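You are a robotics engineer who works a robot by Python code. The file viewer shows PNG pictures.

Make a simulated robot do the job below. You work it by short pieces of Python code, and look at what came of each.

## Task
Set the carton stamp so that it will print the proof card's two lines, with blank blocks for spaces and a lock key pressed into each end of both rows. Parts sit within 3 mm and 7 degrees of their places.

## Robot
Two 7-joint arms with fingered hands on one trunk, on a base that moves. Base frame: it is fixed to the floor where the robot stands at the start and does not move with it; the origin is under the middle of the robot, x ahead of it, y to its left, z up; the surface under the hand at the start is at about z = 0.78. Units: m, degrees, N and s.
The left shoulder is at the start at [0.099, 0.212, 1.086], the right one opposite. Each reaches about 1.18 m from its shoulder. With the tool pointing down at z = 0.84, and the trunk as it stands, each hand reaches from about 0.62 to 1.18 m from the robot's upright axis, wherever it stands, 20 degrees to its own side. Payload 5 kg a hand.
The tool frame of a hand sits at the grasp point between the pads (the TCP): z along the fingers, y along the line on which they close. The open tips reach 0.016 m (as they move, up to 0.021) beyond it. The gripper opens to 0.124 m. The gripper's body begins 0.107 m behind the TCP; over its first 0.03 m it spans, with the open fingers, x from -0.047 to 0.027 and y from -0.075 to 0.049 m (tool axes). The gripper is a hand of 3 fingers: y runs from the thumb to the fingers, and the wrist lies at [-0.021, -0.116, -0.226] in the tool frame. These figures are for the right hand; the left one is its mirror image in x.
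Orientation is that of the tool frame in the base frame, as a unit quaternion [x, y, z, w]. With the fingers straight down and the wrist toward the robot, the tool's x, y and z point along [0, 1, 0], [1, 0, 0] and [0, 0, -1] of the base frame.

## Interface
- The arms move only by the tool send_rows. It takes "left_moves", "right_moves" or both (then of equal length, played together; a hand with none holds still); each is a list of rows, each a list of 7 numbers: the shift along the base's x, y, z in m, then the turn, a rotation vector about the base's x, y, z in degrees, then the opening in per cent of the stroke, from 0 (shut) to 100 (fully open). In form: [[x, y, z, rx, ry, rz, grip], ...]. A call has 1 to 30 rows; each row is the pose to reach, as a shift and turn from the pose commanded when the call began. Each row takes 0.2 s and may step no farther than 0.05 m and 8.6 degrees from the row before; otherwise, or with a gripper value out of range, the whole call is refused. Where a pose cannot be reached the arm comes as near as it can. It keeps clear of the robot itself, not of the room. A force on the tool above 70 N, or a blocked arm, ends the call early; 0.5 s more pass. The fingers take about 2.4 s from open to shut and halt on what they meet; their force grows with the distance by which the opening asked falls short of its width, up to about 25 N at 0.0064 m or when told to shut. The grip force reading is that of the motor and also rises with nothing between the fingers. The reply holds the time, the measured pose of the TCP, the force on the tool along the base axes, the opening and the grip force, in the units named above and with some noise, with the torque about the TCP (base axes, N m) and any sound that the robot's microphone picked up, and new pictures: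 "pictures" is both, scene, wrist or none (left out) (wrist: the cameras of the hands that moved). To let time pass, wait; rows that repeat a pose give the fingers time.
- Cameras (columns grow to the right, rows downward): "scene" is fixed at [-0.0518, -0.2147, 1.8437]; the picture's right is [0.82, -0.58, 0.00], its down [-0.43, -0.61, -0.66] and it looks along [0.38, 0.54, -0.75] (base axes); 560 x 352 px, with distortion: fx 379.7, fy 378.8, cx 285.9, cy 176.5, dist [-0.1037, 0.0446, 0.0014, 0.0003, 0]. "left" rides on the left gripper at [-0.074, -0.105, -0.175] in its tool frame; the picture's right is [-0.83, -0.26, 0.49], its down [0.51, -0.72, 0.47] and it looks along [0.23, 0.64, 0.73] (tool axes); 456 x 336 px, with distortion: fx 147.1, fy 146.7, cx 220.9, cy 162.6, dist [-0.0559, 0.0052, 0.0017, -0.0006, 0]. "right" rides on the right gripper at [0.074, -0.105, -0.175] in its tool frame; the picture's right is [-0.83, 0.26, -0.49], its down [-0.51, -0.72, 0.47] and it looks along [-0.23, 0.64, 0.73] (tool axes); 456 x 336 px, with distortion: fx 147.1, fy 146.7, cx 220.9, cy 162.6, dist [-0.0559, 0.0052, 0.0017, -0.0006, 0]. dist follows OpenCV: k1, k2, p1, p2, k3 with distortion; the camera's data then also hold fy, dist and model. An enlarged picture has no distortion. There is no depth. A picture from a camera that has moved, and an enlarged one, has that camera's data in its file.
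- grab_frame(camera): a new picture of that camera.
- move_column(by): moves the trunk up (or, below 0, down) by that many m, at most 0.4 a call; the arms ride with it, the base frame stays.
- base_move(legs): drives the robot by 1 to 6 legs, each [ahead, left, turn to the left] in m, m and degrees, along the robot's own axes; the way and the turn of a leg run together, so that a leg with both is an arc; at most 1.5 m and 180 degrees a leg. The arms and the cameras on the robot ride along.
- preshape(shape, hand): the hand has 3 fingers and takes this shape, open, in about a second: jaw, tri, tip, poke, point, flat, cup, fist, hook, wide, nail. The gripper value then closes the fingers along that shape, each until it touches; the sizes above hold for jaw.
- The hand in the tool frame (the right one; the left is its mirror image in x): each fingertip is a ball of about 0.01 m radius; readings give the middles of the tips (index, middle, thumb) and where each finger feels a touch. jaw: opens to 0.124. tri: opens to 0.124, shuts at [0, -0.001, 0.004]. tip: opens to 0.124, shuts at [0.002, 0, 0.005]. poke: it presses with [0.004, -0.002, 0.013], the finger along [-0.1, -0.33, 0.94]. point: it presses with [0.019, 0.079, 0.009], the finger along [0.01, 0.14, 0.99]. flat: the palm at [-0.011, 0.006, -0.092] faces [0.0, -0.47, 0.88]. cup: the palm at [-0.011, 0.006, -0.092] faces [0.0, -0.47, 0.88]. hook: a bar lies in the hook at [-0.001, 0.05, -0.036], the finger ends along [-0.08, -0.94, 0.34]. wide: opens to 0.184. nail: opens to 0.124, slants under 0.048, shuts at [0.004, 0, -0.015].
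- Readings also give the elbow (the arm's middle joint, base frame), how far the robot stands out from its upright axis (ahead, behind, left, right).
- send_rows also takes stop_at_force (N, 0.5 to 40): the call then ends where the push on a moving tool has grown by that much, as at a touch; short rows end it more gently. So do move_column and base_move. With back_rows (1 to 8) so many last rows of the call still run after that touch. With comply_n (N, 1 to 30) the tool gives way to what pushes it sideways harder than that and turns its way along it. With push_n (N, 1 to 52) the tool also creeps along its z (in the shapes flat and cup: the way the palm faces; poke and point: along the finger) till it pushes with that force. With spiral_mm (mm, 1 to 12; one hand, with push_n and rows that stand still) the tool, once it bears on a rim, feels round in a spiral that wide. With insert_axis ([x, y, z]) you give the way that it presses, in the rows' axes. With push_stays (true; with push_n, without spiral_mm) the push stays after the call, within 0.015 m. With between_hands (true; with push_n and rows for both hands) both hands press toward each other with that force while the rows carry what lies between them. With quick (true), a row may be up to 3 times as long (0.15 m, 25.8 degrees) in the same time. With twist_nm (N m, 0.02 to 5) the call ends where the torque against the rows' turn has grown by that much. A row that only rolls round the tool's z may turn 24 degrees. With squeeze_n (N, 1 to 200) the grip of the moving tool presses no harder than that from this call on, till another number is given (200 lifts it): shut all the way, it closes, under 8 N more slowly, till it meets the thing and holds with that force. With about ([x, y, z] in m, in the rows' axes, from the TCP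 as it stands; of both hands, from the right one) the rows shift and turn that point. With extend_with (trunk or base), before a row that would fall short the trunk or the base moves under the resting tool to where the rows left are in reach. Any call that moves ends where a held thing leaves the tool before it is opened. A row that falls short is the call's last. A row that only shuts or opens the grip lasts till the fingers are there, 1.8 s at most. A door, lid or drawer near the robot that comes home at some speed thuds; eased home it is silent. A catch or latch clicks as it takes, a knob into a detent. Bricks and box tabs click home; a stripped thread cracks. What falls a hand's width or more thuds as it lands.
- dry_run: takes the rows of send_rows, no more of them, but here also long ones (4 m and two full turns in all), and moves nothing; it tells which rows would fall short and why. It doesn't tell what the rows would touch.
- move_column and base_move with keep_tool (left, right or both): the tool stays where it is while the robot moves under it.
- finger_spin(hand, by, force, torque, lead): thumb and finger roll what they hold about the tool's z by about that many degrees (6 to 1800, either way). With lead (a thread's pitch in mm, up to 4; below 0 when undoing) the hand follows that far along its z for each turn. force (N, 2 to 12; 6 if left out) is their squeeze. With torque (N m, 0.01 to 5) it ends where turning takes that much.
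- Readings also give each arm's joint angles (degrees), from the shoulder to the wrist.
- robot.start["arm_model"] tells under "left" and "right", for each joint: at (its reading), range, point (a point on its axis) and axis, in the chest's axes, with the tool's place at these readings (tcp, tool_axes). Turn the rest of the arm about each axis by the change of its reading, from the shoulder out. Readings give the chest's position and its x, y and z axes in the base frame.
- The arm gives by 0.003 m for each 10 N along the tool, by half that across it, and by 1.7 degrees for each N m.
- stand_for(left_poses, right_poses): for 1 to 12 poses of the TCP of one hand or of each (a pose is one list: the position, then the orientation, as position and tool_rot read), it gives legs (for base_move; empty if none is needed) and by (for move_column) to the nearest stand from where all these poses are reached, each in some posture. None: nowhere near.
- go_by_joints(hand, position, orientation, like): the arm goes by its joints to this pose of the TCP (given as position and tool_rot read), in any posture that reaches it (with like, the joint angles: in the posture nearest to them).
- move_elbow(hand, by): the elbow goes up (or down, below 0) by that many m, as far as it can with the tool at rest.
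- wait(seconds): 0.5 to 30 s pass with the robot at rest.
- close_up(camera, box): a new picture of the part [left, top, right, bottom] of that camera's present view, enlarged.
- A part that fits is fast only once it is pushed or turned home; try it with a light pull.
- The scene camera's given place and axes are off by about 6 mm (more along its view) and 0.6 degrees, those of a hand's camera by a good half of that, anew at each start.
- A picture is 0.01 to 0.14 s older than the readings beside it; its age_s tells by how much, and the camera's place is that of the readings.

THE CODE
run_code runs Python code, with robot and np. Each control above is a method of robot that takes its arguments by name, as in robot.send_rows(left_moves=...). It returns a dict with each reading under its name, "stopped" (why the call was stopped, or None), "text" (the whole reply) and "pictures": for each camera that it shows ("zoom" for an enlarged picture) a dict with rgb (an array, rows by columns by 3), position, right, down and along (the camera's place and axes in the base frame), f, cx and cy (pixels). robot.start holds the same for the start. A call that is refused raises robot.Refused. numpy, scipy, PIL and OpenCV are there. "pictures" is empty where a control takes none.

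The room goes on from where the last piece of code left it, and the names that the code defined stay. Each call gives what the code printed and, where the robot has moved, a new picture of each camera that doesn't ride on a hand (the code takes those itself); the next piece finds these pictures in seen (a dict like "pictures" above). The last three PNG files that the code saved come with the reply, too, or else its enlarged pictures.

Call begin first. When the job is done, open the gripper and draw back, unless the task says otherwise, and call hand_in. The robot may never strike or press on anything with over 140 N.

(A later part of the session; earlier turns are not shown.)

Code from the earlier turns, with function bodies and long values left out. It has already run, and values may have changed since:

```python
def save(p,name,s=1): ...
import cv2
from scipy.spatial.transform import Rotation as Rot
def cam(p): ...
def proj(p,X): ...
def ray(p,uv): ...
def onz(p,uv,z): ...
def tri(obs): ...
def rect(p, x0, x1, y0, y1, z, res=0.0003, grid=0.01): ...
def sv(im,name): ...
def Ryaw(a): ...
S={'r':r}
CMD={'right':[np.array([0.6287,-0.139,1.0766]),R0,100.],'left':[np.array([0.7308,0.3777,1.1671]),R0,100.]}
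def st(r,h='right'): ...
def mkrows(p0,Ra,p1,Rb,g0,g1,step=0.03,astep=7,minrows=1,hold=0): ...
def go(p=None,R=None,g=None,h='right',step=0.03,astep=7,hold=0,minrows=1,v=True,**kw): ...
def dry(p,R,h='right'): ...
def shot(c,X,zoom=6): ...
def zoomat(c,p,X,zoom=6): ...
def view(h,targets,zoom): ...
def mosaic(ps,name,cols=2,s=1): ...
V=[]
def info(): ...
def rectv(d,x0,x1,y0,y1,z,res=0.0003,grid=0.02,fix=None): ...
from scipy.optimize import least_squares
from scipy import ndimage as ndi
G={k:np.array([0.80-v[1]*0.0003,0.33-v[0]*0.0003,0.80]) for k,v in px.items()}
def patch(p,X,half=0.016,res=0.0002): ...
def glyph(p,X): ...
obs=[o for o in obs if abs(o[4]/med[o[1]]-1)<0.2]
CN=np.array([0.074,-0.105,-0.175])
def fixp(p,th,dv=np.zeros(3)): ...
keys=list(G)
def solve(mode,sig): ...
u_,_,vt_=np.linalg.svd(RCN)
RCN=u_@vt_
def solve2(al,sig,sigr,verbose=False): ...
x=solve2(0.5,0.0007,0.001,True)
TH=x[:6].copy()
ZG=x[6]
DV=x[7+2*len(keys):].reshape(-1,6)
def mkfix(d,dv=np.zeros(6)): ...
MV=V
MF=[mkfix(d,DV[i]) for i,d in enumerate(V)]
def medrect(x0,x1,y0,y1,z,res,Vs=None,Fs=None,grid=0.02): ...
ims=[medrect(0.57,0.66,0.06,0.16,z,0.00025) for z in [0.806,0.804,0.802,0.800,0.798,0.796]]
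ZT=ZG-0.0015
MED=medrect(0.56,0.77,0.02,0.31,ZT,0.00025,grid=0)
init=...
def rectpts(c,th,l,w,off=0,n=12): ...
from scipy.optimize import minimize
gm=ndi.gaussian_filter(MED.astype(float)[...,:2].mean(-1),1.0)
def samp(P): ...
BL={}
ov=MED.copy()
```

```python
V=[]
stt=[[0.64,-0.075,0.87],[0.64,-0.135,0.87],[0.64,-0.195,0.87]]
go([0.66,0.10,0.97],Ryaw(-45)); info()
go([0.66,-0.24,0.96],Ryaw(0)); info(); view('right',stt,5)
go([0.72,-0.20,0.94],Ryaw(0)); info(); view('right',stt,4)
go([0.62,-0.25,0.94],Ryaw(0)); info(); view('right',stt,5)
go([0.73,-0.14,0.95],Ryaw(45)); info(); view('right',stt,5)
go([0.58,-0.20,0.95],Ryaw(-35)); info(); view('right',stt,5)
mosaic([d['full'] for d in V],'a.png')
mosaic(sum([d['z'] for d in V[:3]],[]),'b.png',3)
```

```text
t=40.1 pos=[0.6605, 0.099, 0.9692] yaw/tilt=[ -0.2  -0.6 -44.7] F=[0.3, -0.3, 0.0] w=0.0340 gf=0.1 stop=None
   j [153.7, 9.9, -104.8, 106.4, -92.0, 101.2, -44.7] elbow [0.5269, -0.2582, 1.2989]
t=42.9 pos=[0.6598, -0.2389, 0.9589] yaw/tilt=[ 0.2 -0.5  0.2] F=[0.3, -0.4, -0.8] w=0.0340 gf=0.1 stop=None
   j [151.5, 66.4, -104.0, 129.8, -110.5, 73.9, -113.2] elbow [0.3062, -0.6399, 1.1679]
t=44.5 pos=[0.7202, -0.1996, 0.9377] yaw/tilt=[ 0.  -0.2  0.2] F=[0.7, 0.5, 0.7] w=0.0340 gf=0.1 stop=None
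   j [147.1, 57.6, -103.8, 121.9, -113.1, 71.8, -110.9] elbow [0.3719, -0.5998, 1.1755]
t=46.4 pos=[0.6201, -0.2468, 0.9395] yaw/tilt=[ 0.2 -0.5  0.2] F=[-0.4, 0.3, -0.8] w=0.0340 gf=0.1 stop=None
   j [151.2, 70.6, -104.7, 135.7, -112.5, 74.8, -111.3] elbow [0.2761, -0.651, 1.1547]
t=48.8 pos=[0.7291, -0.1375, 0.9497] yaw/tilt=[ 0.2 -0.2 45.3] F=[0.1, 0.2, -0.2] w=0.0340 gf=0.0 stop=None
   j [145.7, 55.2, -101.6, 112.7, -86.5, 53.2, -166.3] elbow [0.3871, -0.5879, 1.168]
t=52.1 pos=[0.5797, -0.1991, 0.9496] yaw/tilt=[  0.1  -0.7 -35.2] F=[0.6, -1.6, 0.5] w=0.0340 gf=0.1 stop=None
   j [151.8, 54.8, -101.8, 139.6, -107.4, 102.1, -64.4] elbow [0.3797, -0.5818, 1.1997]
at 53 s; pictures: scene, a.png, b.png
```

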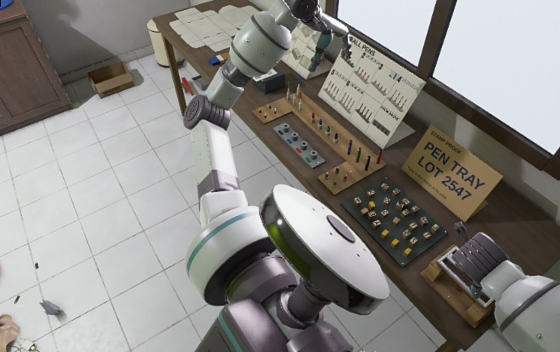

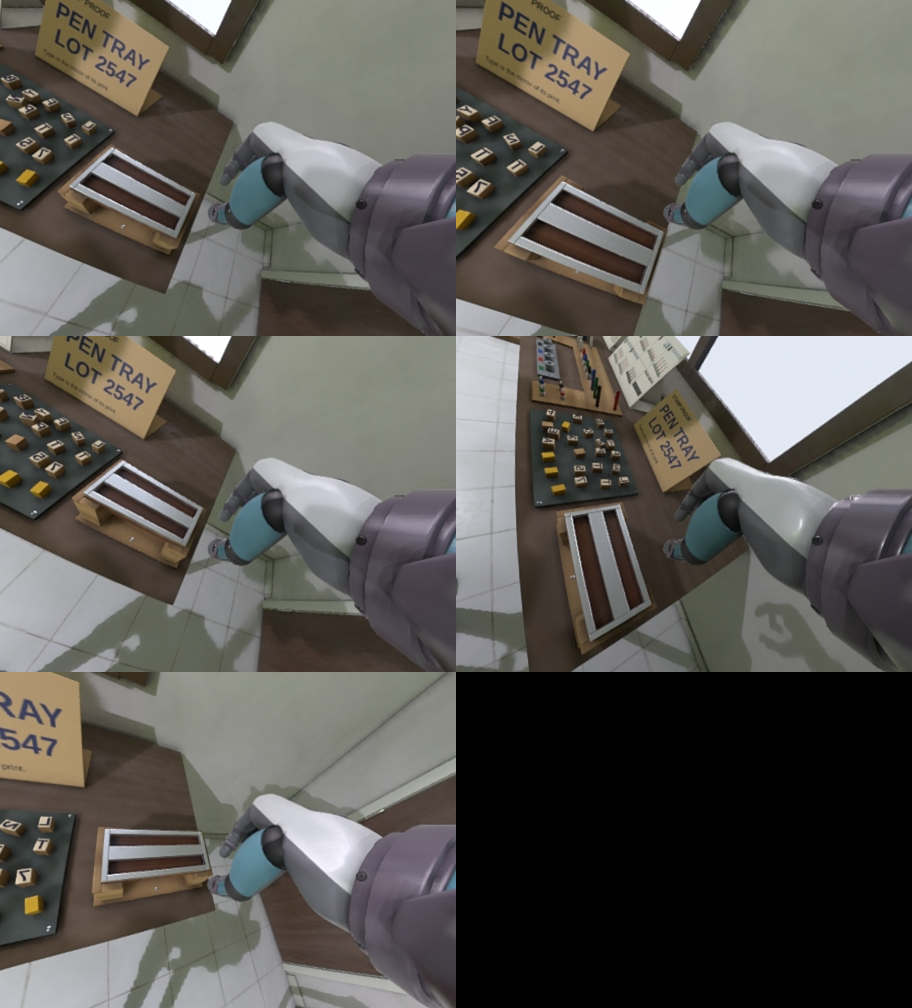

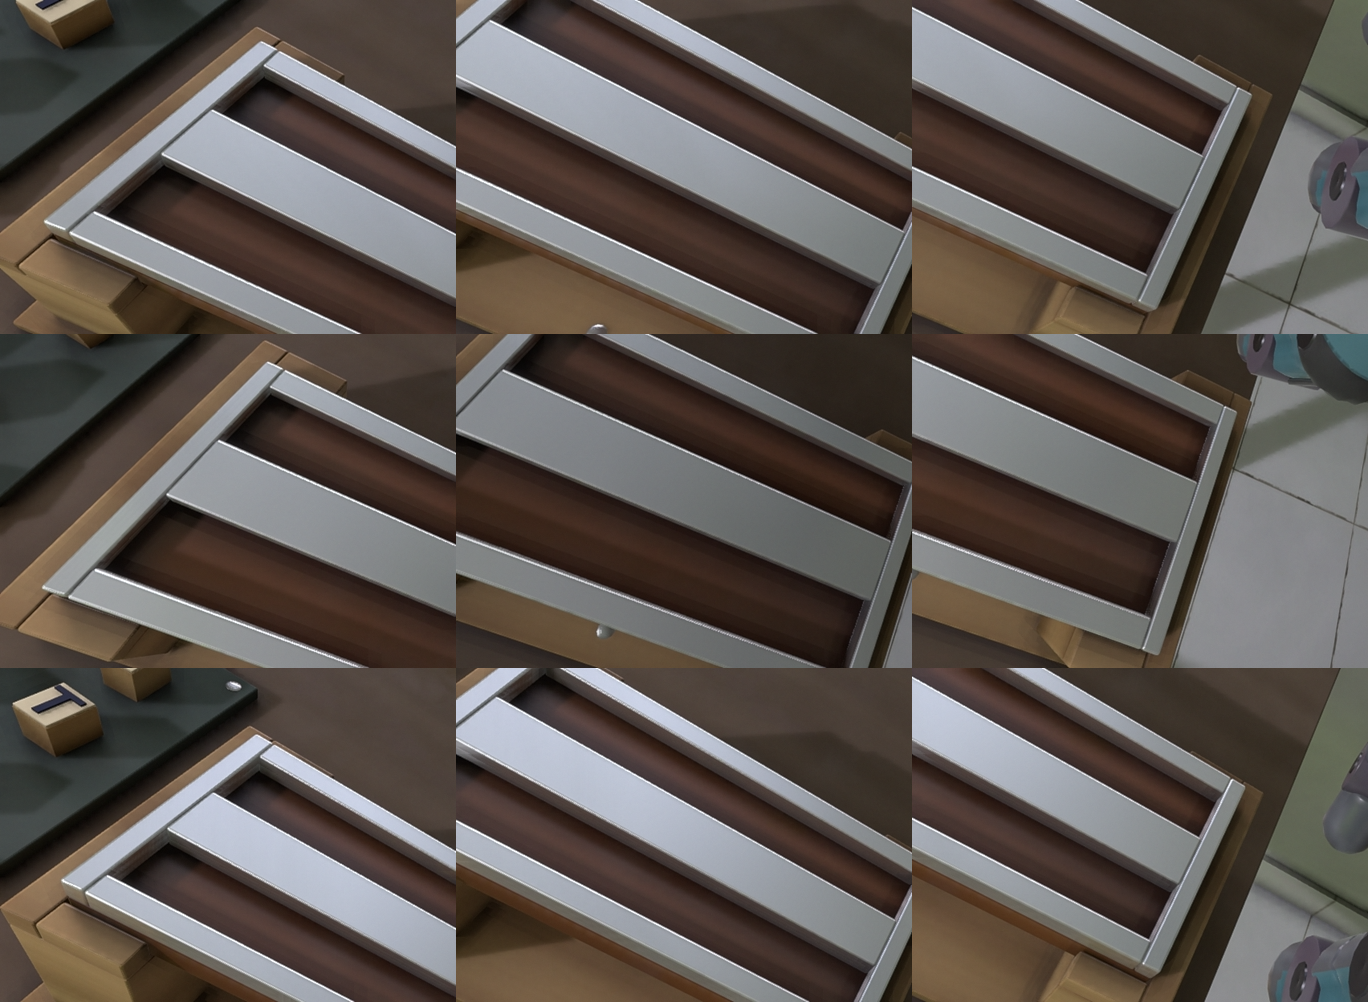

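```python
SV=V; SF=[mkfix(d) for d in SV]
mosaic([rectv(d,0.585,0.70,-0.235,-0.035,0.872,0.0003,0.01,f) for d,f in zip(SV,SF)],'a.png',2)
```

```text
at 53 s; pictures: a.png
```

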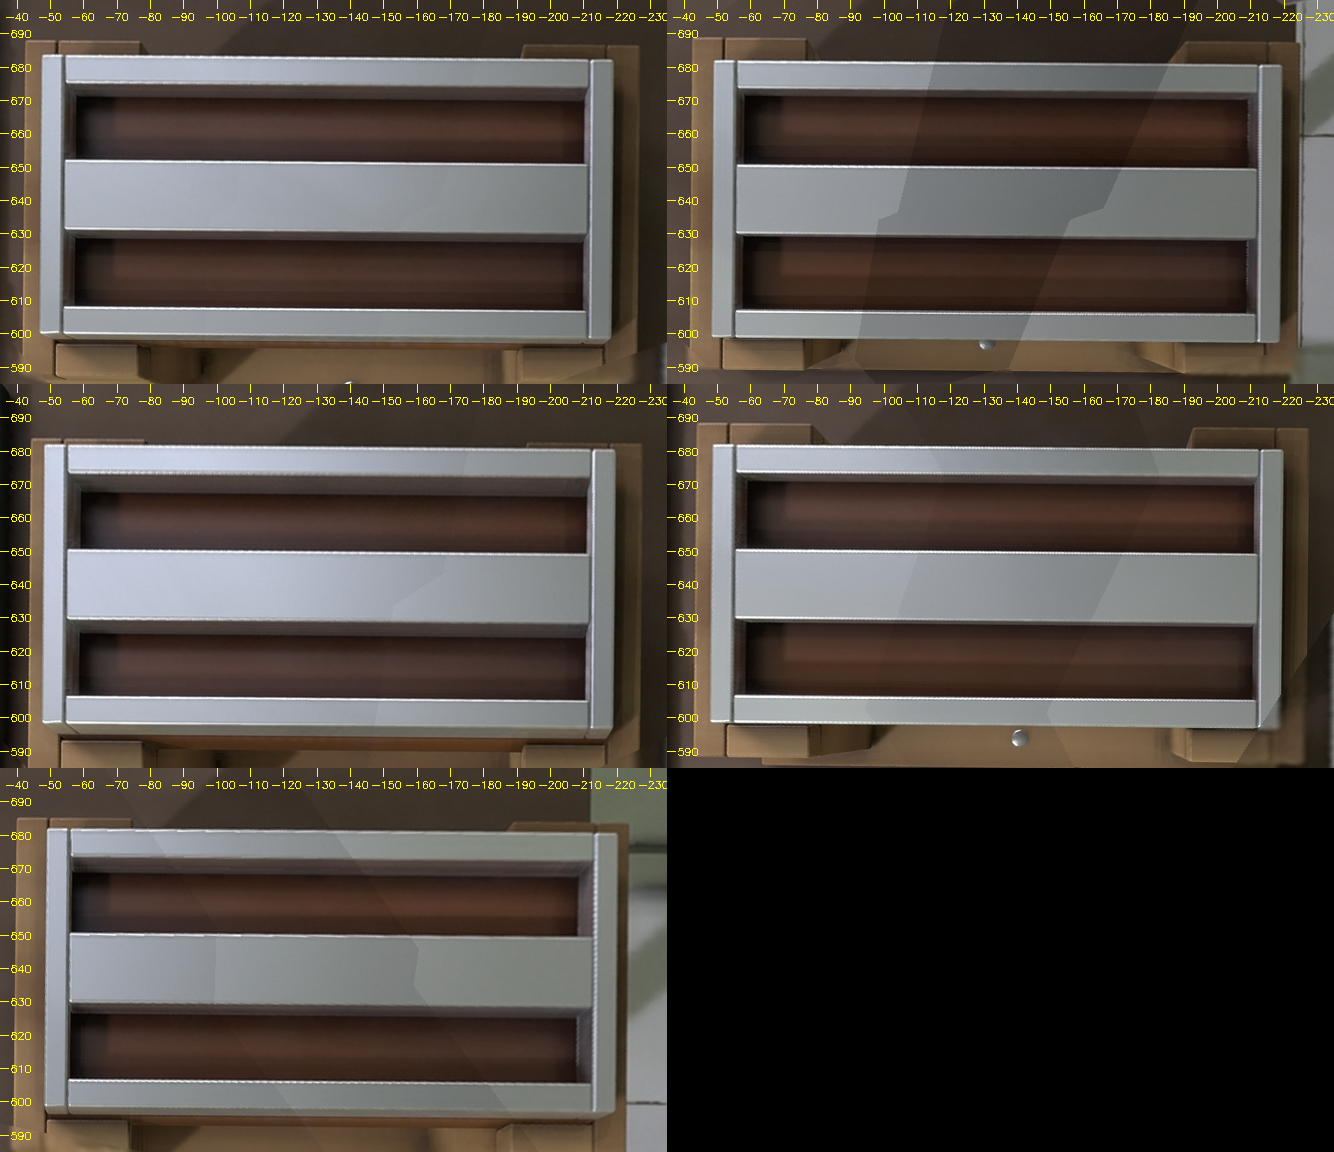

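```python
def boxpts(c,th,l,w,z0,z1):
    a=np.radians(th); ex=np.array([np.cos(a),np.sin(a)]); ey=np.array([-np.sin(a),np.cos(a)])
    return np.array([np.r_[c+sx*l/2*ex+sy*w/2*ey,z] for z in(z0,z1) for sx,sy in[(1,1),(1,-1),(-1,-1),(-1,1)]])
def virt(p,X,half=0.025,n=400):
    # virtual pinhole looking at X, upright
    c_,R_=cam(p); a=X-c_; D=np.linalg.norm(a); a/=D; r_=np.cross(a,[0,0,1.]); r_/=np.linalg.norm(r_); d_=np.cross(a,r_)
    f=n/2/half*D; q={'position':c_,'right':r_,'down':d_,'along':a,'f':f,'cx':n/2-.5,'cy':n/2-.5}
    U,W=np.meshgrid(np.arange(n),np.arange(n)); P=c_+a+((U-q['cx'])/f)[...,None]*r_+((W-q['cy'])/f)[...,None]*d_
    uv=proj(p,P).astype(np.float32); q['rgb']=cv2.remap(np.asarray(p['rgb']).astype(np.uint8),uv[...,0],uv[...,1],cv2.INTER_CUBIC); return q
def besttile(d,f,X):
    def m(p):
        u,v=proj(f(p),X); H,W=p['rgb'].shape[:2]; return min(u,W-u,v,H-v)
    return f(max(d['z'],key=m))
def dots(q,P,col=(255,0,0)):
    for uv in proj(q,P): cv2.circle(q['rgb'],(int(round(uv[0]*16)),int(round(uv[1]*16))),24,col,-1,cv2.LINE_AA,4)
ims=[]
for k,vs in [('k4',[0,2,3,6]),('k2',[1,4,5,6]),('A',[1,4,5,7])]:
    for vi in vs:
        X=np.r_[BL[k][0],0.796]; q=virt(besttile(MV[vi],MF[vi],X),X,0.022,330)
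        dots(q,boxpts(BL[k][0],BL[k][1],0.022,0.014 if k[0]=='k' else 0.016,ZT-0.022,ZT)); ims.append(q)
mosaic(ims,'a.png',4)
```

```text
at 53 s; pictures: a.png
```

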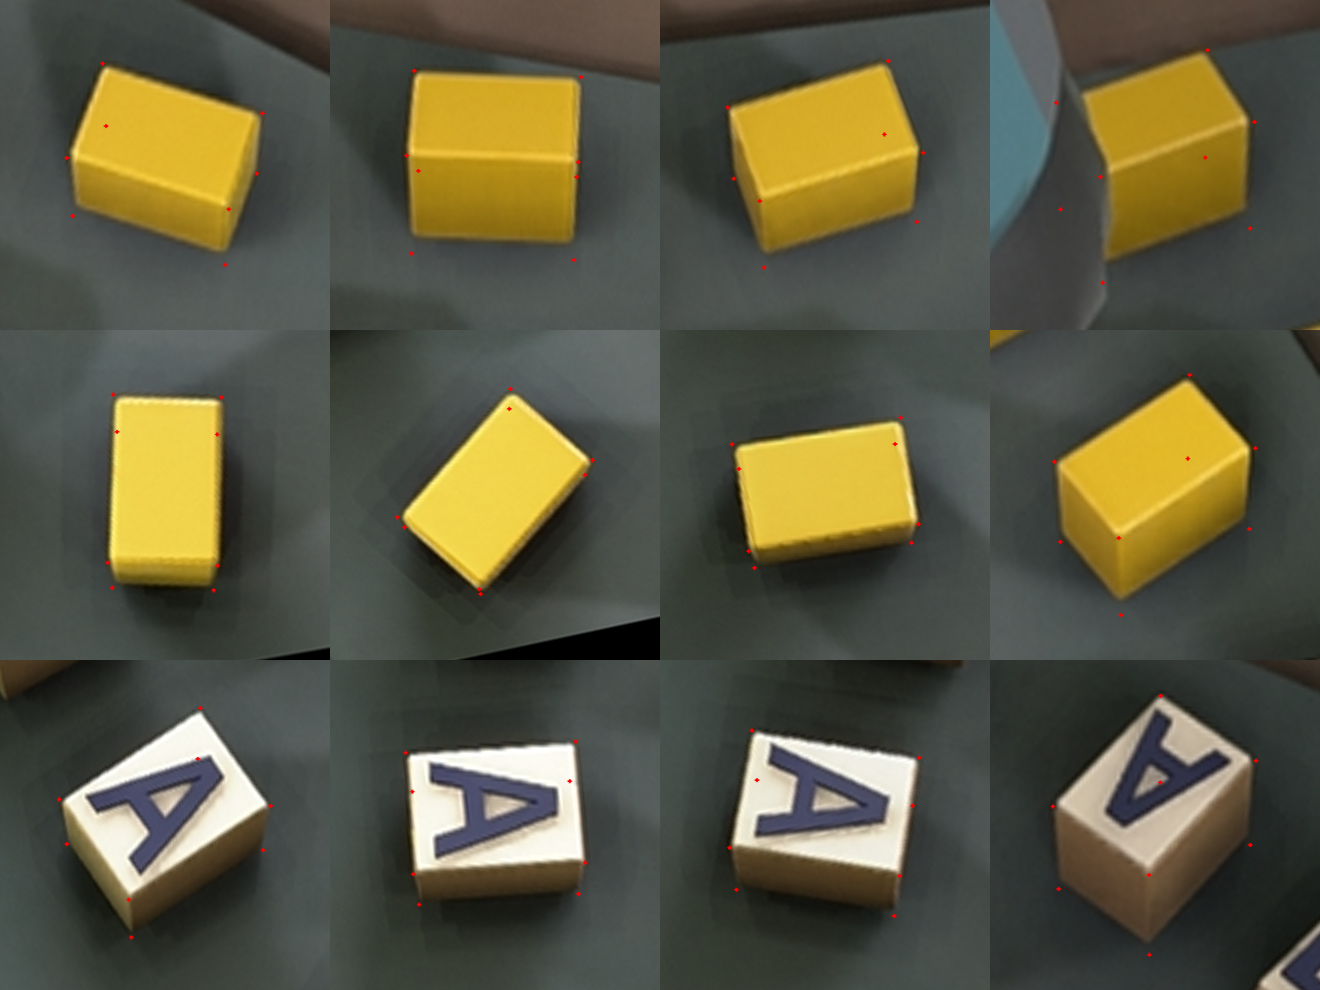

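```python
go([0.66,-0.1,1.02],Ryaw(0)); 
go([0.68,0.17,1.08],Ryaw(0),g=19,hold=3); info(); print(S['r']['right_fingertips'])
print(dry([0.72,0.42,1.0],Ryaw(-60),'left'))
```

```text
t=54.3 pos=[0.6581, -0.0995, 1.0204] yaw/tilt=[ 0.2 -0.5  0.2] F=[-0.5, -0.6, 0.0] w=0.0340 gf=0.0 stop=None
t=57.0 pos=[0.6796, 0.1712, 1.0795] yaw/tilt=[ 0.  -0.3  0. ] F=[0.03, 0.47, 0.06] w=0.0220 gf=0.0 stop=None
   j [151.7, 13.7, -89.1, 103.0, -101.9, 90.8, -90.9] elbow [0.5266, -0.2908, 1.2809]
[[0.002, 0.0217, 0.0064], [-0.0134, -0.0039, -0.0567], [0.0003, -0.0226, 0.004]]
every row is in reach
left fingertips at the last pose, as now bent (base frame): [[0.748, 0.355, 0.996], [0.77, 0.367, 0.995], [0.684, 0.483, 0.998]]
at 57 s; pictures: scene
```

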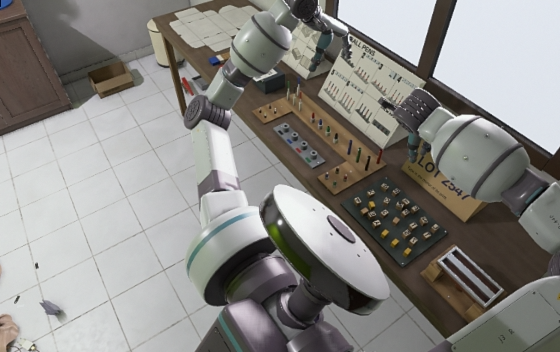

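```python
print(dry([0.70,0.40,1.03],Ryaw(-80),'left'))
go([0.68,0.50,1.12],Ryaw(-40),g=30,h='left')
go([0.70,0.40,1.03],Ryaw(-80),h='left'); print(S['r']['left_joint angles'],S['r']['left_elbow'])
r=robot.wait(seconds=0.5)
Xt=np.array(r['right_position'])
p=robot.grab_frame(camera='left')['pictures']['left']
q=zoomat('left',p,Xt+[0,0,0.03],4); q=virt(q,Xt+[0,0,0.02],0.06,800)
tips=Xt+Rot.from_quat(r['right_tool_rot']).apply(r['right_fingertips']); dots(q,tips)
save(p,'a.png',2); save(q,'b.png')
q2=shot('right',Xt,6); dots(q2,tips); save(q2,'c.png',2)
```

```text
every row is in reach
left fingertips at the last pose, as now bent (base frame): [[0.704, 0.329, 1.026], [0.728, 0.333, 1.025], [0.688, 0.471, 1.028]]
t=58.7 pos=[0.6821, 0.4992, 1.1183] yaw/tilt=[  0.    0.  -40.3] F=[-0.6, -0.3, -0.4] w=0.0416 gf=5.3 stop=None
t=60.4 pos=[0.7008, 0.4021, 1.0297] yaw/tilt=[  0.2   0.  -80.1] F=[-0.2, 0.1, -1.2] w=0.0362 gf=0.1 stop=None
[103.1, 59.4, -32.4, 90.8, 107.9, -103.1, -45.5] [0.354, 0.6131, 1.001]
at 61 s; pictures: scene, a.png, b.png, c.png
```

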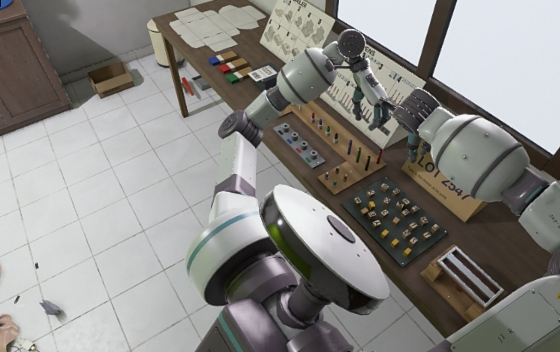

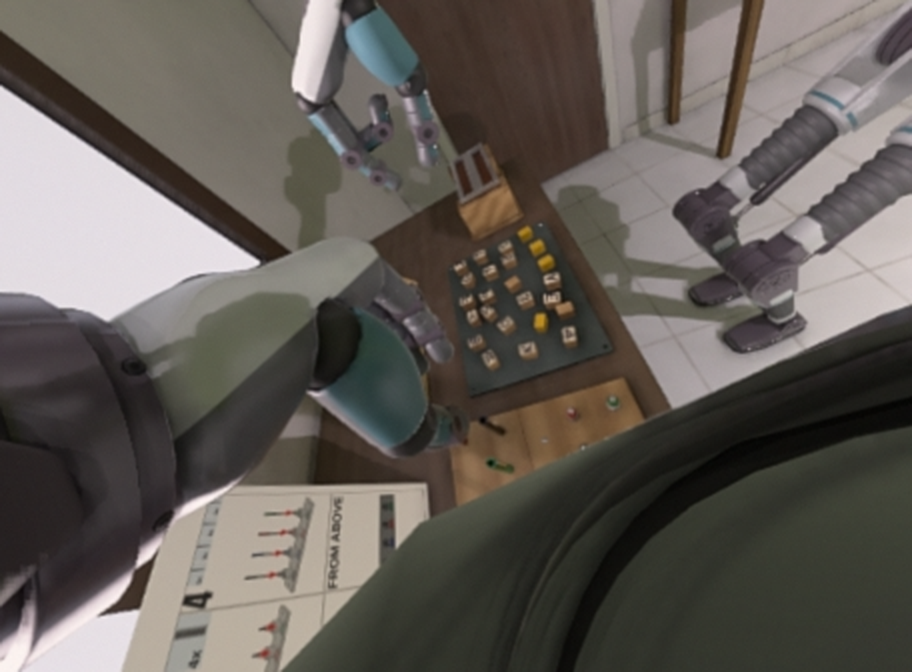

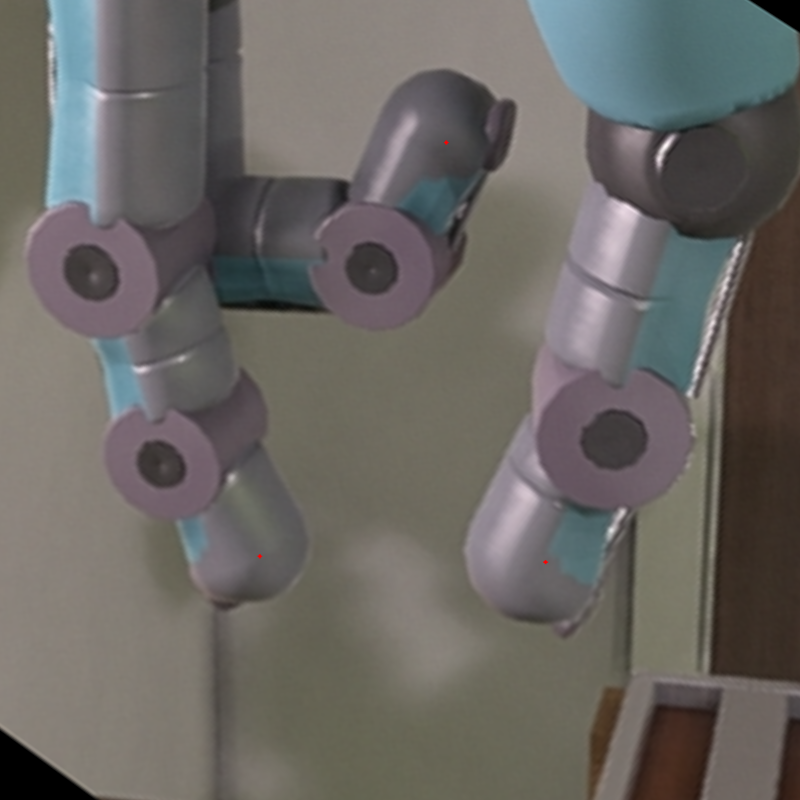

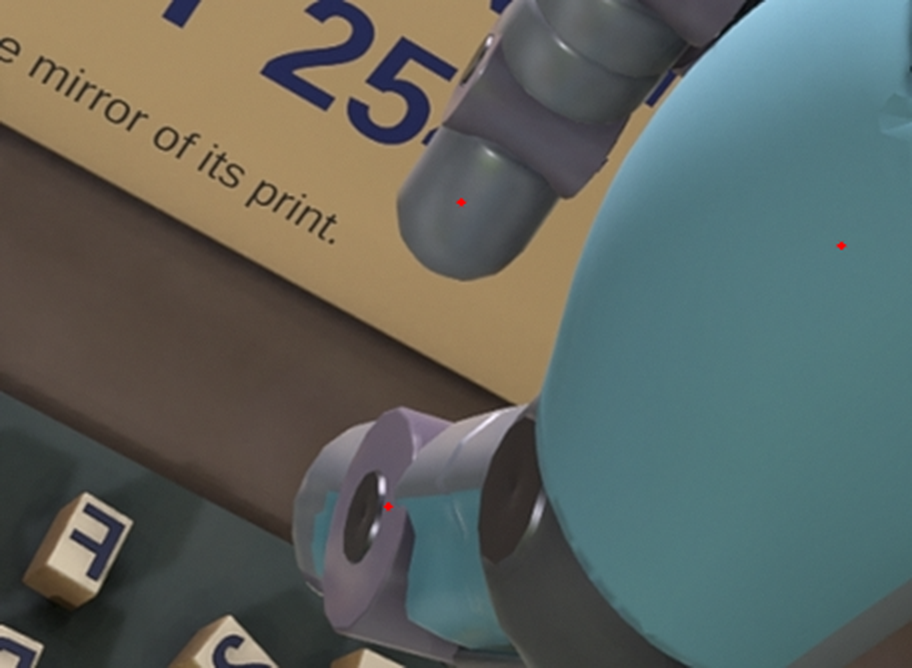

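```python
go([0.6615,-0.13,0.97],Ryaw(0)); go([0.6615,-0.13,0.90],hold=2); info()
def sync(r,h='right'): CMD[h][0]=np.array(r[h+'_position'])
r=robot.send_rows(right_moves=[[0,0,-0.001*(i+1),0,0,0,19] for i in range(22)],stop_at_force=2); print(r['text'])
```

```text
t=63.6 pos=[0.6592, -0.1288, 0.968] yaw/tilt=[ 0.  -0.3  0.1] F=[-0.5, -0.6, 0.6] w=0.0219 gf=0.0 stop=None
t=64.7 pos=[0.6606, -0.13, 0.9001] yaw/tilt=[ 0.  -0.3  0.1] F=[0.16, 0.39, -0.38] w=0.0219 gf=0.1 stop=None
   j [140.7, 53.0, -98.9, 130.8, -119.0, 79.2, -98.3] elbow [0.4065, -0.5718, 1.1512]
time_s: 67.0
left_position: [0.7008, 0.4013, 1.0306]
left_tool_rot: [0.996, 0.088, 0.001, -0.001]
left_force: [-0.1, -0.2, 0.0]
left_ft_torque: [-0.02, -0.02, -0.01]
left_width: 0.0362
left_grasp_force: 0.0
left_shape: jaw
left_fingertips: [[-0.0084, 0.0271, 0.0047], [0.0148, 0.0277, 0.0053], [0.0005, -0.0298, 0.0036]]
left_joint angles: [103.1, 59.4, -32.4, 90.8, 108.0, -103.0, -45.4]
left_elbow: [0.3515, 0.6174, 1.0015]
right_position: [0.6597, -0.1271, 0.8933]
right_tool_rot: [0.707, 0.707, 0.002, 0.002]
right_force: [-0.2, -0.6, 0.4]
right_ft_torque: [0.04, 0.0, 0.0]
right_width: 0.0219
right_grasp_force: 0.1
right_shape: tip
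right_fingertips: [[0.002, 0.0217, 0.0064], [-0.0134, -0.0039, -0.0567], [0.0, -0.0214, 0.0041]]
right_touch: [-, -, [0.0042, -0.0268, 0.0176]]
right_joint angles: [139.9, 52.8, -99.1, 130.8, -119.9, 79.0, -97.9]
right_elbow: [0.4113, -0.5706, 1.1438]
right joints allow a turn about the tool's z of: [300.0, -50.0]
trunk travel left (down, up): [-0.266, 0.298]
robot x, y, heading: [0.0032, -0.0007, 0.0]
stands out: [0.764, 0.298, 0.703, 0.652]
chest position: [0.0852, 0.0009, 1.0878]
chest axes: [[0.8027, 0.0, -0.5963], [0.0, 1.0, 0.0], [0.5963, 0.0, 0.8027]]
stopped in row 9 (right hand): the force on the tool changed by as much as was asked; the commanded pose now lies on the row's line, as far along as the tool got
at 67 s; pictures: scene
```

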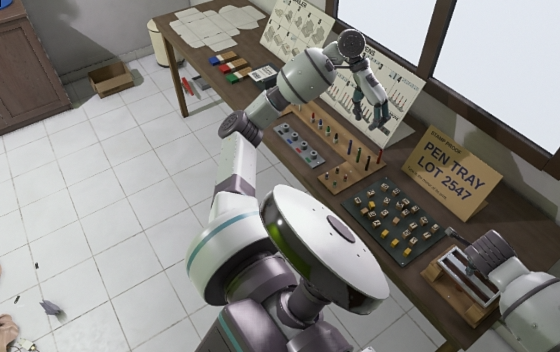

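```python
r=robot.wait(seconds=0.5); print(st(r),r.get('right_touch'))
p=robot.grab_frame(camera='right')['pictures']['right']; print(p['position']-Rot.from_quat(r['right_tool_rot']).apply(CN))
TOUCHV=view('right',[[0.64,-0.075,0.872],[0.64,-0.135,0.872]],5); mosaic(TOUCHV['z'],'a.png',2,1.5)
CMD['right'][0]=np.array([0.6615,-0.13,0.8933])
go([0.6615,-0.13,0.93])
def dims(k): return (0.0215,0.0134 if k[0]=='k' else 0.0155)
def dbox(P,k):
    c_,th=BL[k]; a=np.radians(th); d=np.atleast_2d(P)-c_; l,w=dims(k)
    u=np.abs(d@[np.cos(a),np.sin(a)])-l/2; v=np.abs(d@[-np.sin(a),np.cos(a)])-w/2
    return np.hypot(np.maximum(u,0),np.maximum(v,0))
def clear(k,others,short=False,off=0,m=0.003):
    c_,th=BL[k]; l,w=dims(k); a=np.radians(th+(90 if short else 0)); e=np.array([np.cos(a),np.sin(a)]); n=np.array([-e[1],e[0]]); L=(w if short else l)/2+0.010
    out=[]
    for s in(1,-1):
        P=np.array([c_+s*e*(L+t)+n*off for t in np.linspace(0,m,4)])
        dd=[(dbox(P,o).min()-0.010,o) for o in others if o!=k]; d,o=min(dd); out.append((round(d*1000,1),o))
    return out
for k in BL: print(k,round(BL[k][1]),'long',clear(k,BL),'short',clear(k,BL,True))
for off in [0,0.001,0.002,0.003]: print(off,clear('N',BL,off=off))
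```

```text
t=67.5 pos=[0.6597, -0.127, 0.8933] yaw/tilt=[ 0.  -0.3  0. ] F=[0.09, 0.47, 0.19] w=0.0211 gf=0.2 stop=None [None, None, [0.0042, -0.0277, 0.0167]]
[ 0.66068841 -0.1288      0.89249686]
t=68.9 pos=[0.6625, -0.1302, 0.9279] yaw/tilt=[ 0.  -0.3  0. ] F=[0.5, -0.4, 0.2] w=0.0206 gf=0.1 stop=None
R -78 long [(np.float64(-1.6), 'B'), (np.float64(33.8), 'K')] short [(np.float64(25.3), 'B'), (np.float64(19.9), 'K')]
B 0 long [(np.float64(31.1), 'R'), (np.float64(13.3), 'O')] short [(np.float64(1.9), 'R'), (np.float64(8.8), 'Y')]
Y 91 long [(np.float64(8.9), 'B'), (np.float64(-2.3), 'F')] short [(np.float64(-10.0), 'N'), (np.float64(23.1), 'F')]
F -5 long [(np.float64(25.4), 'Y'), (np.float64(-5.5), 'P')] short [(np.float64(-1.7), 'Y'), (np.float64(10.2), '2')]
2 69 long [(np.float64(10.2), 'F'), (np.float64(2.8), 'L')] short [(np.float64(4.8), 'T1'), (np.float64(15.6), 'L')]
L 1 long [(np.float64(28.0), '2'), (np.float64(-0.1), 'T2')] short [(np.float64(-1.1), '2'), (np.float64(26.0), 'T2')]
N -63 long [(np.float64(-2.1), 'P'), (np.float64(3.8), 'O')] short [(np.float64(-9.2), 'Y'), (np.float64(5.7), 'P')]
P 0 long [(np.float64(-5.0), 'F'), (np.float64(5.5), 'b1')] short [(np.float64(-6.2), 'N'), (np.float64(15.0), 'T1')]
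T1 -5 long [(np.float64(4.0), '2'), (np.float64(-4.7), '5')] short [(np.float64(13.9), 'P'), (np.float64(11.3), 'T2')]
T2 -7 long [(np.float64(0.7), 'L'), (np.float64(6.5), '7')] short [(np.float64(11.8), 'T1'), (np.float64(28.8), 'L')]
O 21 long [(np.float64(13.6), 'B'), (np.float64(8.4), '3')] short [(np.float64(18.1), 'K'), (np.float64(4.4), 'N')]
K -9 long [(np.float64(16.6), 'R'), (np.float64(18.9), '4')] short [(np.float64(39.8), 'R'), (np.float64(11.5), 'k1')]
3 1 long [(np.float64(13.6), 'O'), (np.float64(2.1), 'E')] short [(np.float64(8.2), 'k1'), (np.float64(6.7), 'b1')]
5 -2 long [(np.float64(-5.4), 'T1'), (np.float64(9.7), 'k3')] short [(np.float64(14.2), 'b1'), (np.float64(-6.2), '7')]
7 5 long [(np.float64(8.5), 'T2'), (np.float64(0.9), 'k4')] short [(np.float64(-5.8), '5'), (np.float64(22.8), 'k4')]
4 -103 long [(np.float64(4.1), 'b2'), (np.float64(39.0), 'K')] short [(np.float64(14.3), 'k1'), (np.float64(30.7), 'b2')]
E -16 long [(np.float64(-2.3), '3'), (np.float64(1.3), 'b2')] short [(np.float64(-5.2), 'b2'), (np.float64(-1.6), 'A')]
A -12 long [(np.float64(10.3), '3'), (np.float64(23.0), 'E')] short [(np.float64(-1.4), 'E'), (np.float64(5.0), 'k2')]
b1 15 long [(np.float64(6.1), 'P'), (np.float64(20.5), 'k2')] short [(np.float64(5.8), '3'), (np.float64(15.3), 'T1')]
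b2 -2 long [(np.float64(-4.6), 'k1'), (np.float64(17.7), 'E')] short [(np.float64(4.8), '4'), (np.float64(-8.8), 'E')]
k1 67 long [(np.float64(5.5), 'K'), (np.float64(-2.0), 'E')] short [(np.float64(1.1), 'b2'), (np.float64(11.6), 'O')]
k2 9 long [(np.float64(20.0), 'A'), (np.float64(25.9), 'k3')] short [(np.float64(5.9), 'A'), (np.float64(6.8), 'k3')]
k3 6 long [(np.float64(9.8), '5'), (np.float64(28.0), 'k2')] short [(np.float64(6.5), 'k2'), (np.float64(10.3), 'k4')]
k4 10 long [(np.float64(-0.2), '7'), (np.float64(31.9), 'k3')] short [(np.float64(10.2), 'k3'), (np.float64(27.6), '7')]
0 [(np.float64(-2.1), 'P'), (np.float64(3.8), 'O')]
0.001 [(np.float64(-1.1), 'P'), (np.float64(3.7), 'O')]
0.002 [(np.float64(-0.2), 'Y'), (np.float64(3.6), 'O')]
0.003 [(np.float64(-1.2), 'Y'), (np.float64(3.5), 'O')]
at 69 s; pictures: scene, a.png
```

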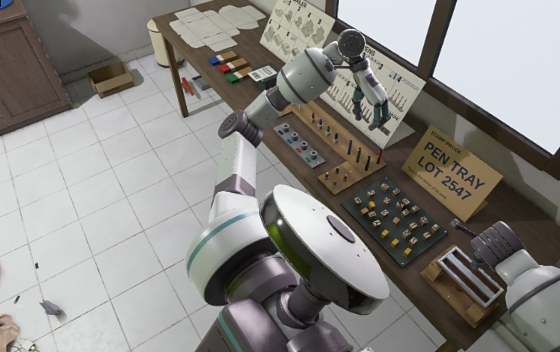

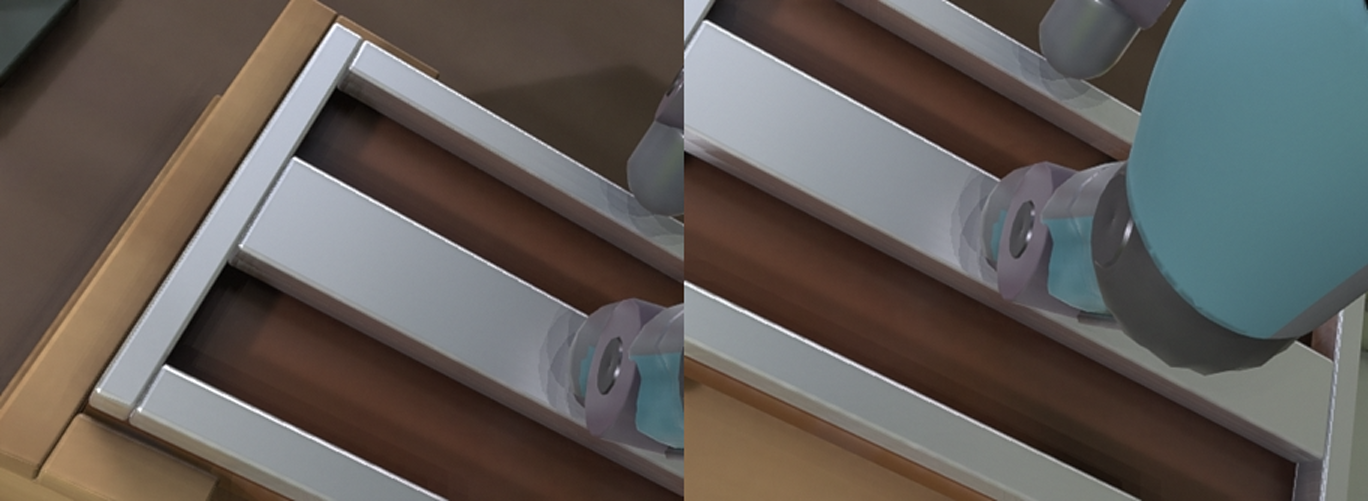

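```python
# stamp model: centre (cx,cy,z), yaw, half sizes: uo outer, ui rail inner, ub bar, vi inner end, vo outer end
SM=np.array([0.640,-0.1337,0.872,np.radians(-0.45),0.0418,0.0336,0.0105,0.0783,0.0852])
def s2w(u,v,z=0,sm=None):
    sm=SM if sm is None else sm; c_,s_=np.cos(sm[3]),np.sin(sm[3]); u,v,z=np.broadcast_arrays(u,v,z)
    return np.stack([sm[0]+c_*u-s_*v,sm[1]+s_*u+c_*v,sm[2]+z],-1)
def w2s(P):
    d=np.asarray(P)-SM[:3]; c_,s_=np.cos(SM[3]),np.sin(SM[3]); return np.stack([c_*d[...,0]+s_*d[...,1],-s_*d[...,0]+c_*d[...,1],d[...,2]],-1)
# edge samples: (kind, param index, sign, along coordinate, outward direction)
ES=[]
for t in np.arange(-0.074,0.0741,0.002):
    for i,s,o in [(4,1,1),(4,-1,-1),(5,1,-1),(5,-1,1),(6,1,1),(6,-1,-1)]: ES.append((0,i,s,t,o))
for t in np.arange(-0.039,0.0391,0.001):
    for s in(1,-1):
        ES.append((1,8,s,t,s))
        if 0.013<abs(t)<0.031: ES.append((1,7,s,t,-s))
ES=np.array(ES)
def espts(sm,E=ES):
    a=sm[E[:,1].astype(int)]*E[:,2]; k=E[:,0]==0
    P=s2w(np.where(k,a,E[:,3]),np.where(k,E[:,3],a),0,sm)
    N=s2w(np.where(k,E[:,4],0),np.where(k,0,E[:,4]),0,sm)-sm[:3]; return P,N
def gray(p):
    if '_g' not in p: p['_g']=ndi.gaussian_filter(np.asarray(p['rgb']).astype(float).min(-1),0.7)
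    return p['_g']
def findedges(p,P,N,rng=0.002,thr=14,g=None):
    g=gray(p) if g is None else g; H,W=g.shape; ts=np.arange(-rng,rng+1e-9,0.0001)
    uv=proj(p,P[:,None]+N[:,None]*ts[None,:,None]); ok=((uv[...,0]>3)&(uv[...,0]<W-4)&(uv[...,1]>3)&(uv[...,1]<H-4)).all(1)
    f=ndi.map_coordinates(g,[uv[...,1],uv[...,0]],order=1)
    d=f[:,:-6]-f[:,6:]; j=d.argmax(1); m=d.max(1); ok&=(m>thr)&(j>0)&(j<d.shape[1]-1)
    jj=np.clip(j,1,d.shape[1]-2); ii=np.arange(len(j)); a,b,c_=d[ii,jj-1],d[ii,jj],d[ii,jj+1]
    t=ts[jj+3]+0.0001*np.clip(0.5*(a-c_)/np.minimum(a-2*b+c_,-1e-6),-1,1)
    return ok,P+N*t[:,None],m
def planeres(c_,D,P,N):
    X=c_+D*((P[:,2]-c_[2])/D[:,2])[:,None]; return ((X-P)*N).sum(1)
AV=SV+[TOUCHV]; AF=[mkfix(d) for d in AV]; dvs=np.zeros((len(AV),3))
for it,rng in enumerate([0.003,0.002,0.001,0.0008]):
    OB=[]
    for vi,(d,f) in enumerate(zip(AV,AF)):
        P,N=espts(SM)
        for p in d['z']:
            gray(p); q=f(p); c0=q['position'].copy(); q['position']=c0+dvs[vi]
            ok,X,m=findedges(q,P,N,rng); OB.append((vi,ES[ok],X[ok]-q['position'],c0))
    def res(x):
        sm=x[:9]; dv=x[9:].reshape(-1,3)
        return np.concatenate([planeres(c0+dv[vi],D,*espts(sm,E))/0.0002*0.3 for vi,E,D,c0 in OB]+[dv.ravel()/0.0006])
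    s=least_squares(res,np.r_[SM,dvs.ravel()],loss='soft_l1',f_scale=0.5,x_scale=0.001); SM=s.x[:9]; dvs=s.x[9:].reshape(-1,3)
    print(len(s.fun),np.median(np.abs(s.fun))/0.3*0.2,(SM*1000).round(2))
print((dvs*1000).round(2))
for vi in range(len(AV)):
    rr={}
    for v_,E,D,c0 in OB:
        if v_==vi:
            e=planeres(c0+dvs[vi],D,*espts(SM,E))
            for a,b in zip(E,e): rr.setdefault((int(a[1]),int(a[2])),[]).append(b)
    print(vi,{k:round(np.median(v)*1000,2) for k,v in sorted(rr.items())})
```

```text
6540 0.06593959134185864 [ 637.73 -133.33  876.54   -8.36   41.09   32.72   10.32   77.31   84.01]
6508 0.06130778016990637 [ 638.83 -133.45  873.91   -8.37   41.52   33.1    10.44   78.2    84.97]
6679 0.05520402291168282 [ 639.42 -133.49  872.38   -8.3    41.79   33.33   10.5    78.68   85.55]
6702 0.054480496609081025 [ 639.51 -133.49  872.14   -8.21   41.83   33.36   10.51   78.75   85.65]
[[-1.48 -0.59 -0.36]
 [-0.42  0.34  1.16]
 [ 0.17  0.06 -0.01]
 [-0.01  0.3   0.13]
 [-0.08  0.66  0.11]
 [ 0.39 -0.45 -0.15]
 [ 0.39 -0.45 -0.15]]
0 {(4, -1): np.float64(-0.07), (4, 1): np.float64(0.03), (5, -1): np.float64(-0.09), (5, 1): np.float64(0.01), (6, -1): np.float64(-0.02), (6, 1): np.float64(-0.01), (7, -1): np.float64(-0.08), (7, 1): np.float64(-0.05), (8, -1): np.float64(-0.03), (8, 1): np.float64(-0.03)}
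1 {(4, -1): np.float64(0.01), (4, 1): np.float64(0.03), (5, -1): np.float64(-0.05), (5, 1): np.float64(-0.03), (6, -1): np.float64(-0.04), (6, 1): np.float64(-0.01), (7, -1): np.float64(0.03), (7, 1): np.float64(-0.07), (8, -1): np.float64(0.0), (8, 1): np.float64(-0.06)}
2 {(4, -1): np.float64(-0.06), (4, 1): np.float64(0.1), (5, -1): np.float64(-0.06), (5, 1): np.float64(0.08), (6, -1): np.float64(0.02), (6, 1): np.float64(0.04), (7, -1): np.float64(-0.05), (7, 1): np.float64(-0.04), (8, -1): np.float64(-0.04), (8, 1): np.float64(-0.03)}
3 {(4, -1): np.float64(-0.06), (4, 1): np.float64(-0.03), (5, -1): np.float64(-0.07), (5, 1): np.float64(-0.01), (6, -1): np.float64(-0.08), (6, 1): np.float64(-0.03), (7, -1): np.float64(-0.02), (7, 1): np.float64(-0.17), (8, -1): np.float64(-0.0), (8, 1): np.float64(-0.04)}
4 {(4, -1): np.float64(-0.07), (4, 1): np.float64(0.02), (5, -1): np.float64(-0.0), (5, 1): np.float64(0.09), (6, -1): np.float64(-0.01), (6, 1): np.float64(0.04), (7, -1): np.float64(0.05), (7, 1): np.float64(-0.1), (8, -1): np.float64(0.05), (8, 1): np.float64(0.0)}
5 {(4, -1): np.float64(-0.1), (4, 1): np.float64(0.07), (5, -1): np.float64(-0.03), (5, 1): np.float64(0.11), (6, -1): np.float64(0.01), (6, 1): np.float64(0.02), (7, -1): np.float64(0.08), (7, 1): np.float64(0.15), (8, -1): np.float64(0.19), (8, 1): np.float64(0.08)}
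6 {(4, -1): np.float64(-0.1), (4, 1): np.float64(0.07), (5, -1): np.float64(-0.03), (5, 1): np.float64(0.11), (6, -1): np.float64(0.01), (6, 1): np.float64(0.02), (7, -1): np.float64(0.08), (7, 1): np.float64(0.15), (8, -1): np.float64(0.19), (8, 1): np.float64(0.08)}
at 69 s; pictures: none, as the robot has not moved
```

```python
r=robot.wait(seconds=0.5); Xt=np.array(r['right_position']); Rt=Rot.from_quat(r['right_tool_rot']); print(r['right_fingertips'],r['right_width'])
q=shot('right',Xt,6)
ims=[]
for dz in [0,0.004]:
    qq=fixp(q,TH,Xt+Rt.apply(CN)-q['position']+[0,0,dz]); tips=Xt+Rt.apply(r['right_fingertips'])
    w=virt(qq,Xt+[0,0,-0.004],0.035,600); dots(w,tips)
    for T in tips[[0,2]]:
        uv=proj(w,T); cv2.circle(w['rgb'],tuple(int(round(a)) for a in uv),int(w['f']*0.0095/np.linalg.norm(T-w['position'])),(255,255,0),1)
    ims.append(w)
mosaic(ims,'a.png')
```

```text
[[0.002, 0.0217, 0.0064], [-0.0134, -0.0039, -0.0567], [0.0002, -0.0221, 0.0037]] 0.0206
at 69 s; pictures: scene, a.png
```

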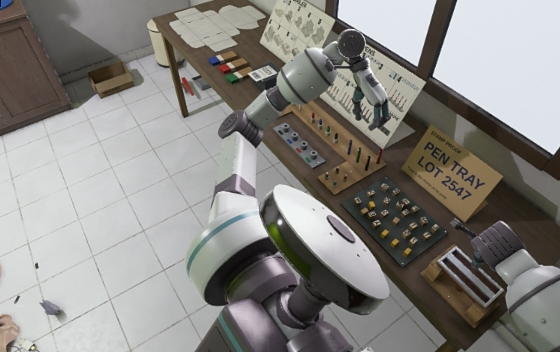

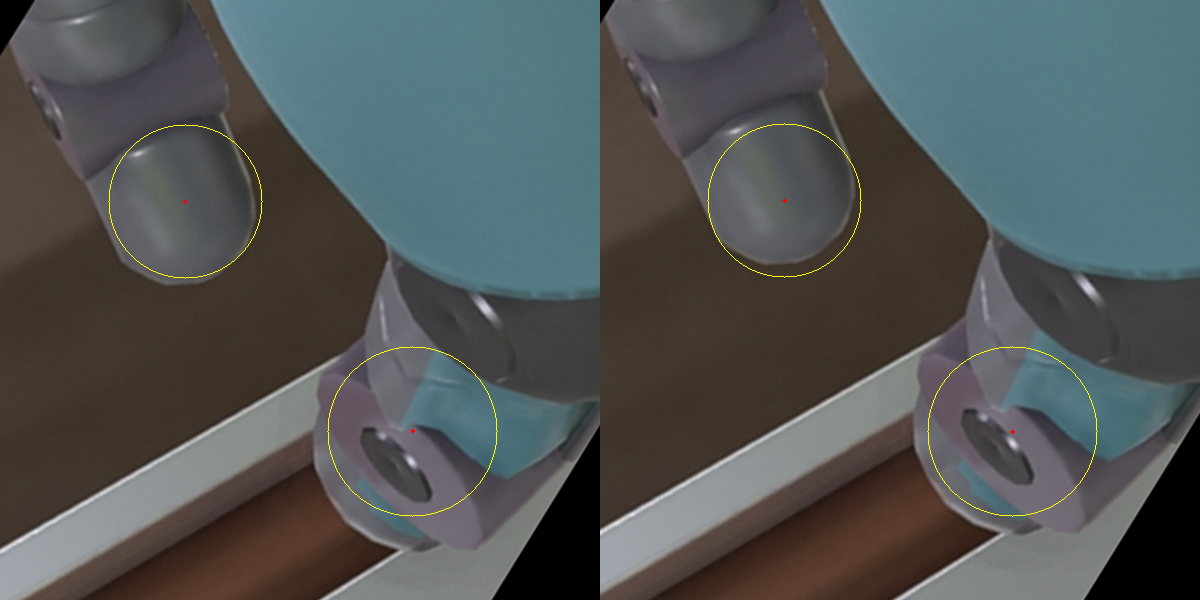

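```python
def snap(targets,zoom=5,h='right',r=None):
    r=r or robot.wait(seconds=0.5)
    p=robot.grab_frame(camera=h)['pictures'][h]
    d={'tcp':np.array(r[h+'_position']),'R':Rot.from_quat(r[h+'_tool_rot']),'full':p,'z':[zoomat(h,p,X,zoom) for X in targets],'h':h,'r':r}
    d['camtcp']=p['position']-d['R'].apply(CN); d['avg']=(d['tcp']+d['camtcp'])/2
    d['dv']=np.zeros(3); return d
def fixed(d):
    f=mkfix(d)
    def g(p):
        q=f(p); q['position']=q['position']+d['dv']; return q
    return g
def locate_stamp(d,keep=None,zsig=0.0008):
    f=mkfix(d); dv=np.zeros(3); P,N=espts(SM)
    for rng in [0.0025,0.0012,0.0007]:
        ob=[]
        for p in d['z']:
            gray(p); q=f(p); c0=q['position'].copy(); q['position']=c0+dv
            ok,X,m=findedges(q,P,N,rng)
            if keep is not None: ok&=keep(q,P)
            ob.append((c0,X[ok]-q['position'],P[ok],N[ok]))
        res=lambda x:np.concatenate([planeres(c0+x,D,Pp,Nn)/0.0001*0.3 for c0,D,Pp,Nn in ob]+[x/np.array([0.002,0.002,zsig])])
        s=least_squares(res,dv,loss='cauchy',f_scale=0.5,x_scale=0.001); dv=s.x
    d['dv']=dv; d['vis']=d['avg']+dv; d['nin']=int((np.abs(s.fun)<0.6).sum()); d['ob']=ob
    return dv
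def mm(a): return (np.asarray(a)*1000).round(1)
def test(p):
    go(p,v=False); d=snap([[0.64,-0.075,0.872],[0.64,-0.14,0.872]]); locate_stamp(d); c_=CMD['right'][0]
    print(mm(c_),'tcp',mm(d['tcp']-c_),'cam',mm(d['camtcp']-c_),'vis',mm(d['vis']-c_),d['nin'])
for p in [[0.6615,-0.13,0.93],[0.6615,-0.13,0.915],[0.6615,-0.13,0.910],[0.6615,-0.13,0.905],[0.6615,-0.13,0.900],[0.6625,-0.13,0.900],[0.6635,-0.13,0.900],[0.6625,-0.13,0.900],[0.6615,-0.13,0.900],[0.6615,-0.131,0.900],[0.6615,-0.132,0.900],[0.6615,-0.131,0.900],[0.6615,-0.130,0.900],[0.6615,-0.130,0.905],[0.6615,-0.130,0.910],[0.6615,-0.130,0.900]]: test(p)
```

```text
[ 661.5 -130.   930. ] tcp [ 0.9  0.  -1.8] cam [-0.1  0.7 -0.8] vis [-0.3  1.  -1.8] 701
[ 661.5 -130.   915. ] tcp [-1.1  0.5 -0.2] cam [ 0.6 -0.6 -1.4] vis [-0.6 -0.3 -1.1] 642
[ 661.5 -130.   910. ] tcp [-0.4 -0.3 -0.9] cam [-0.1 -0.7 -1.5] vis [-0.6 -0.1 -1.2] 623
[ 661.5 -130.   905. ] tcp [-0.3  0.3 -0.9] cam [-0.   0.7 -1. ] vis [-1.4  0.2 -1.1] 624
[ 661.5 -130.   900. ] tcp [-0.1  0.6 -0.2] cam [ 0.6  0.1 -1. ] vis [-1.5  0.1 -1.1] 608
[ 662.5 -130.   900. ] tcp [ 0.5  1.4 -0.8] cam [-0.5  0.8 -1.3] vis [-1.   0.5 -1.2] 611
[ 663.5 -130.   900. ] tcp [ 0.5  0.4 -1.2] cam [ 0.6  1.4 -0.9] vis [-0.2  0.4 -0.9] 609
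[ 662.5 -130.   900. ] tcp [-0.3  2.  -0.2] cam [-0.   1.1 -0.9] vis [-1.1  0.6 -1.1] 603
[ 661.5 -130.   900. ] tcp [-0.8  1.6 -1.2] cam [-0.5  2.  -1. ] vis [-0.7  1.2 -1.1] 589
[ 661.5 -131.   900. ] tcp [0.6 1.5 0.4] cam [-0.2  0.5 -0.8] vis [-0.5  0.9 -1.1] 609
[ 661.5 -132.   900. ] tcp [-0.5  1.1 -1. ] cam [-0.2  1.  -0.5] vis [-0.5  1.3 -0.8] 611
[ 661.5 -131.   900. ] tcp [-0.5  0.1 -1. ] cam [-0.1  0.  -0.5] vis [-0.4  0.3 -0.8] 605
[ 661.5 -130.   900. ] tcp [-0.2  2.5 -0.9] cam [-0.6  1.7 -2.6] vis [-0.9  1.1 -0.8] 600
[ 661.5 -130.   905. ] tcp [-0.9  1.9 -0.6] cam [-1.2  1.3 -1. ] vis [-0.7  1.8 -0.7] 621
[ 661.5 -130.   910. ] tcp [ 0.4  2.5 -1.9] cam [-0.8  1.4 -1.7] vis [-0.7  1.5 -1.6] 635
[ 661.5 -130.   900. ] tcp [-0.8  1.1 -0.6] cam [-0.4  1.  -1.2] vis [-1.1  1.5 -1.2] 594
at 86 s; pictures: scene, 272_zoom.png, 276_zoom.png, 277_zoom.png
```

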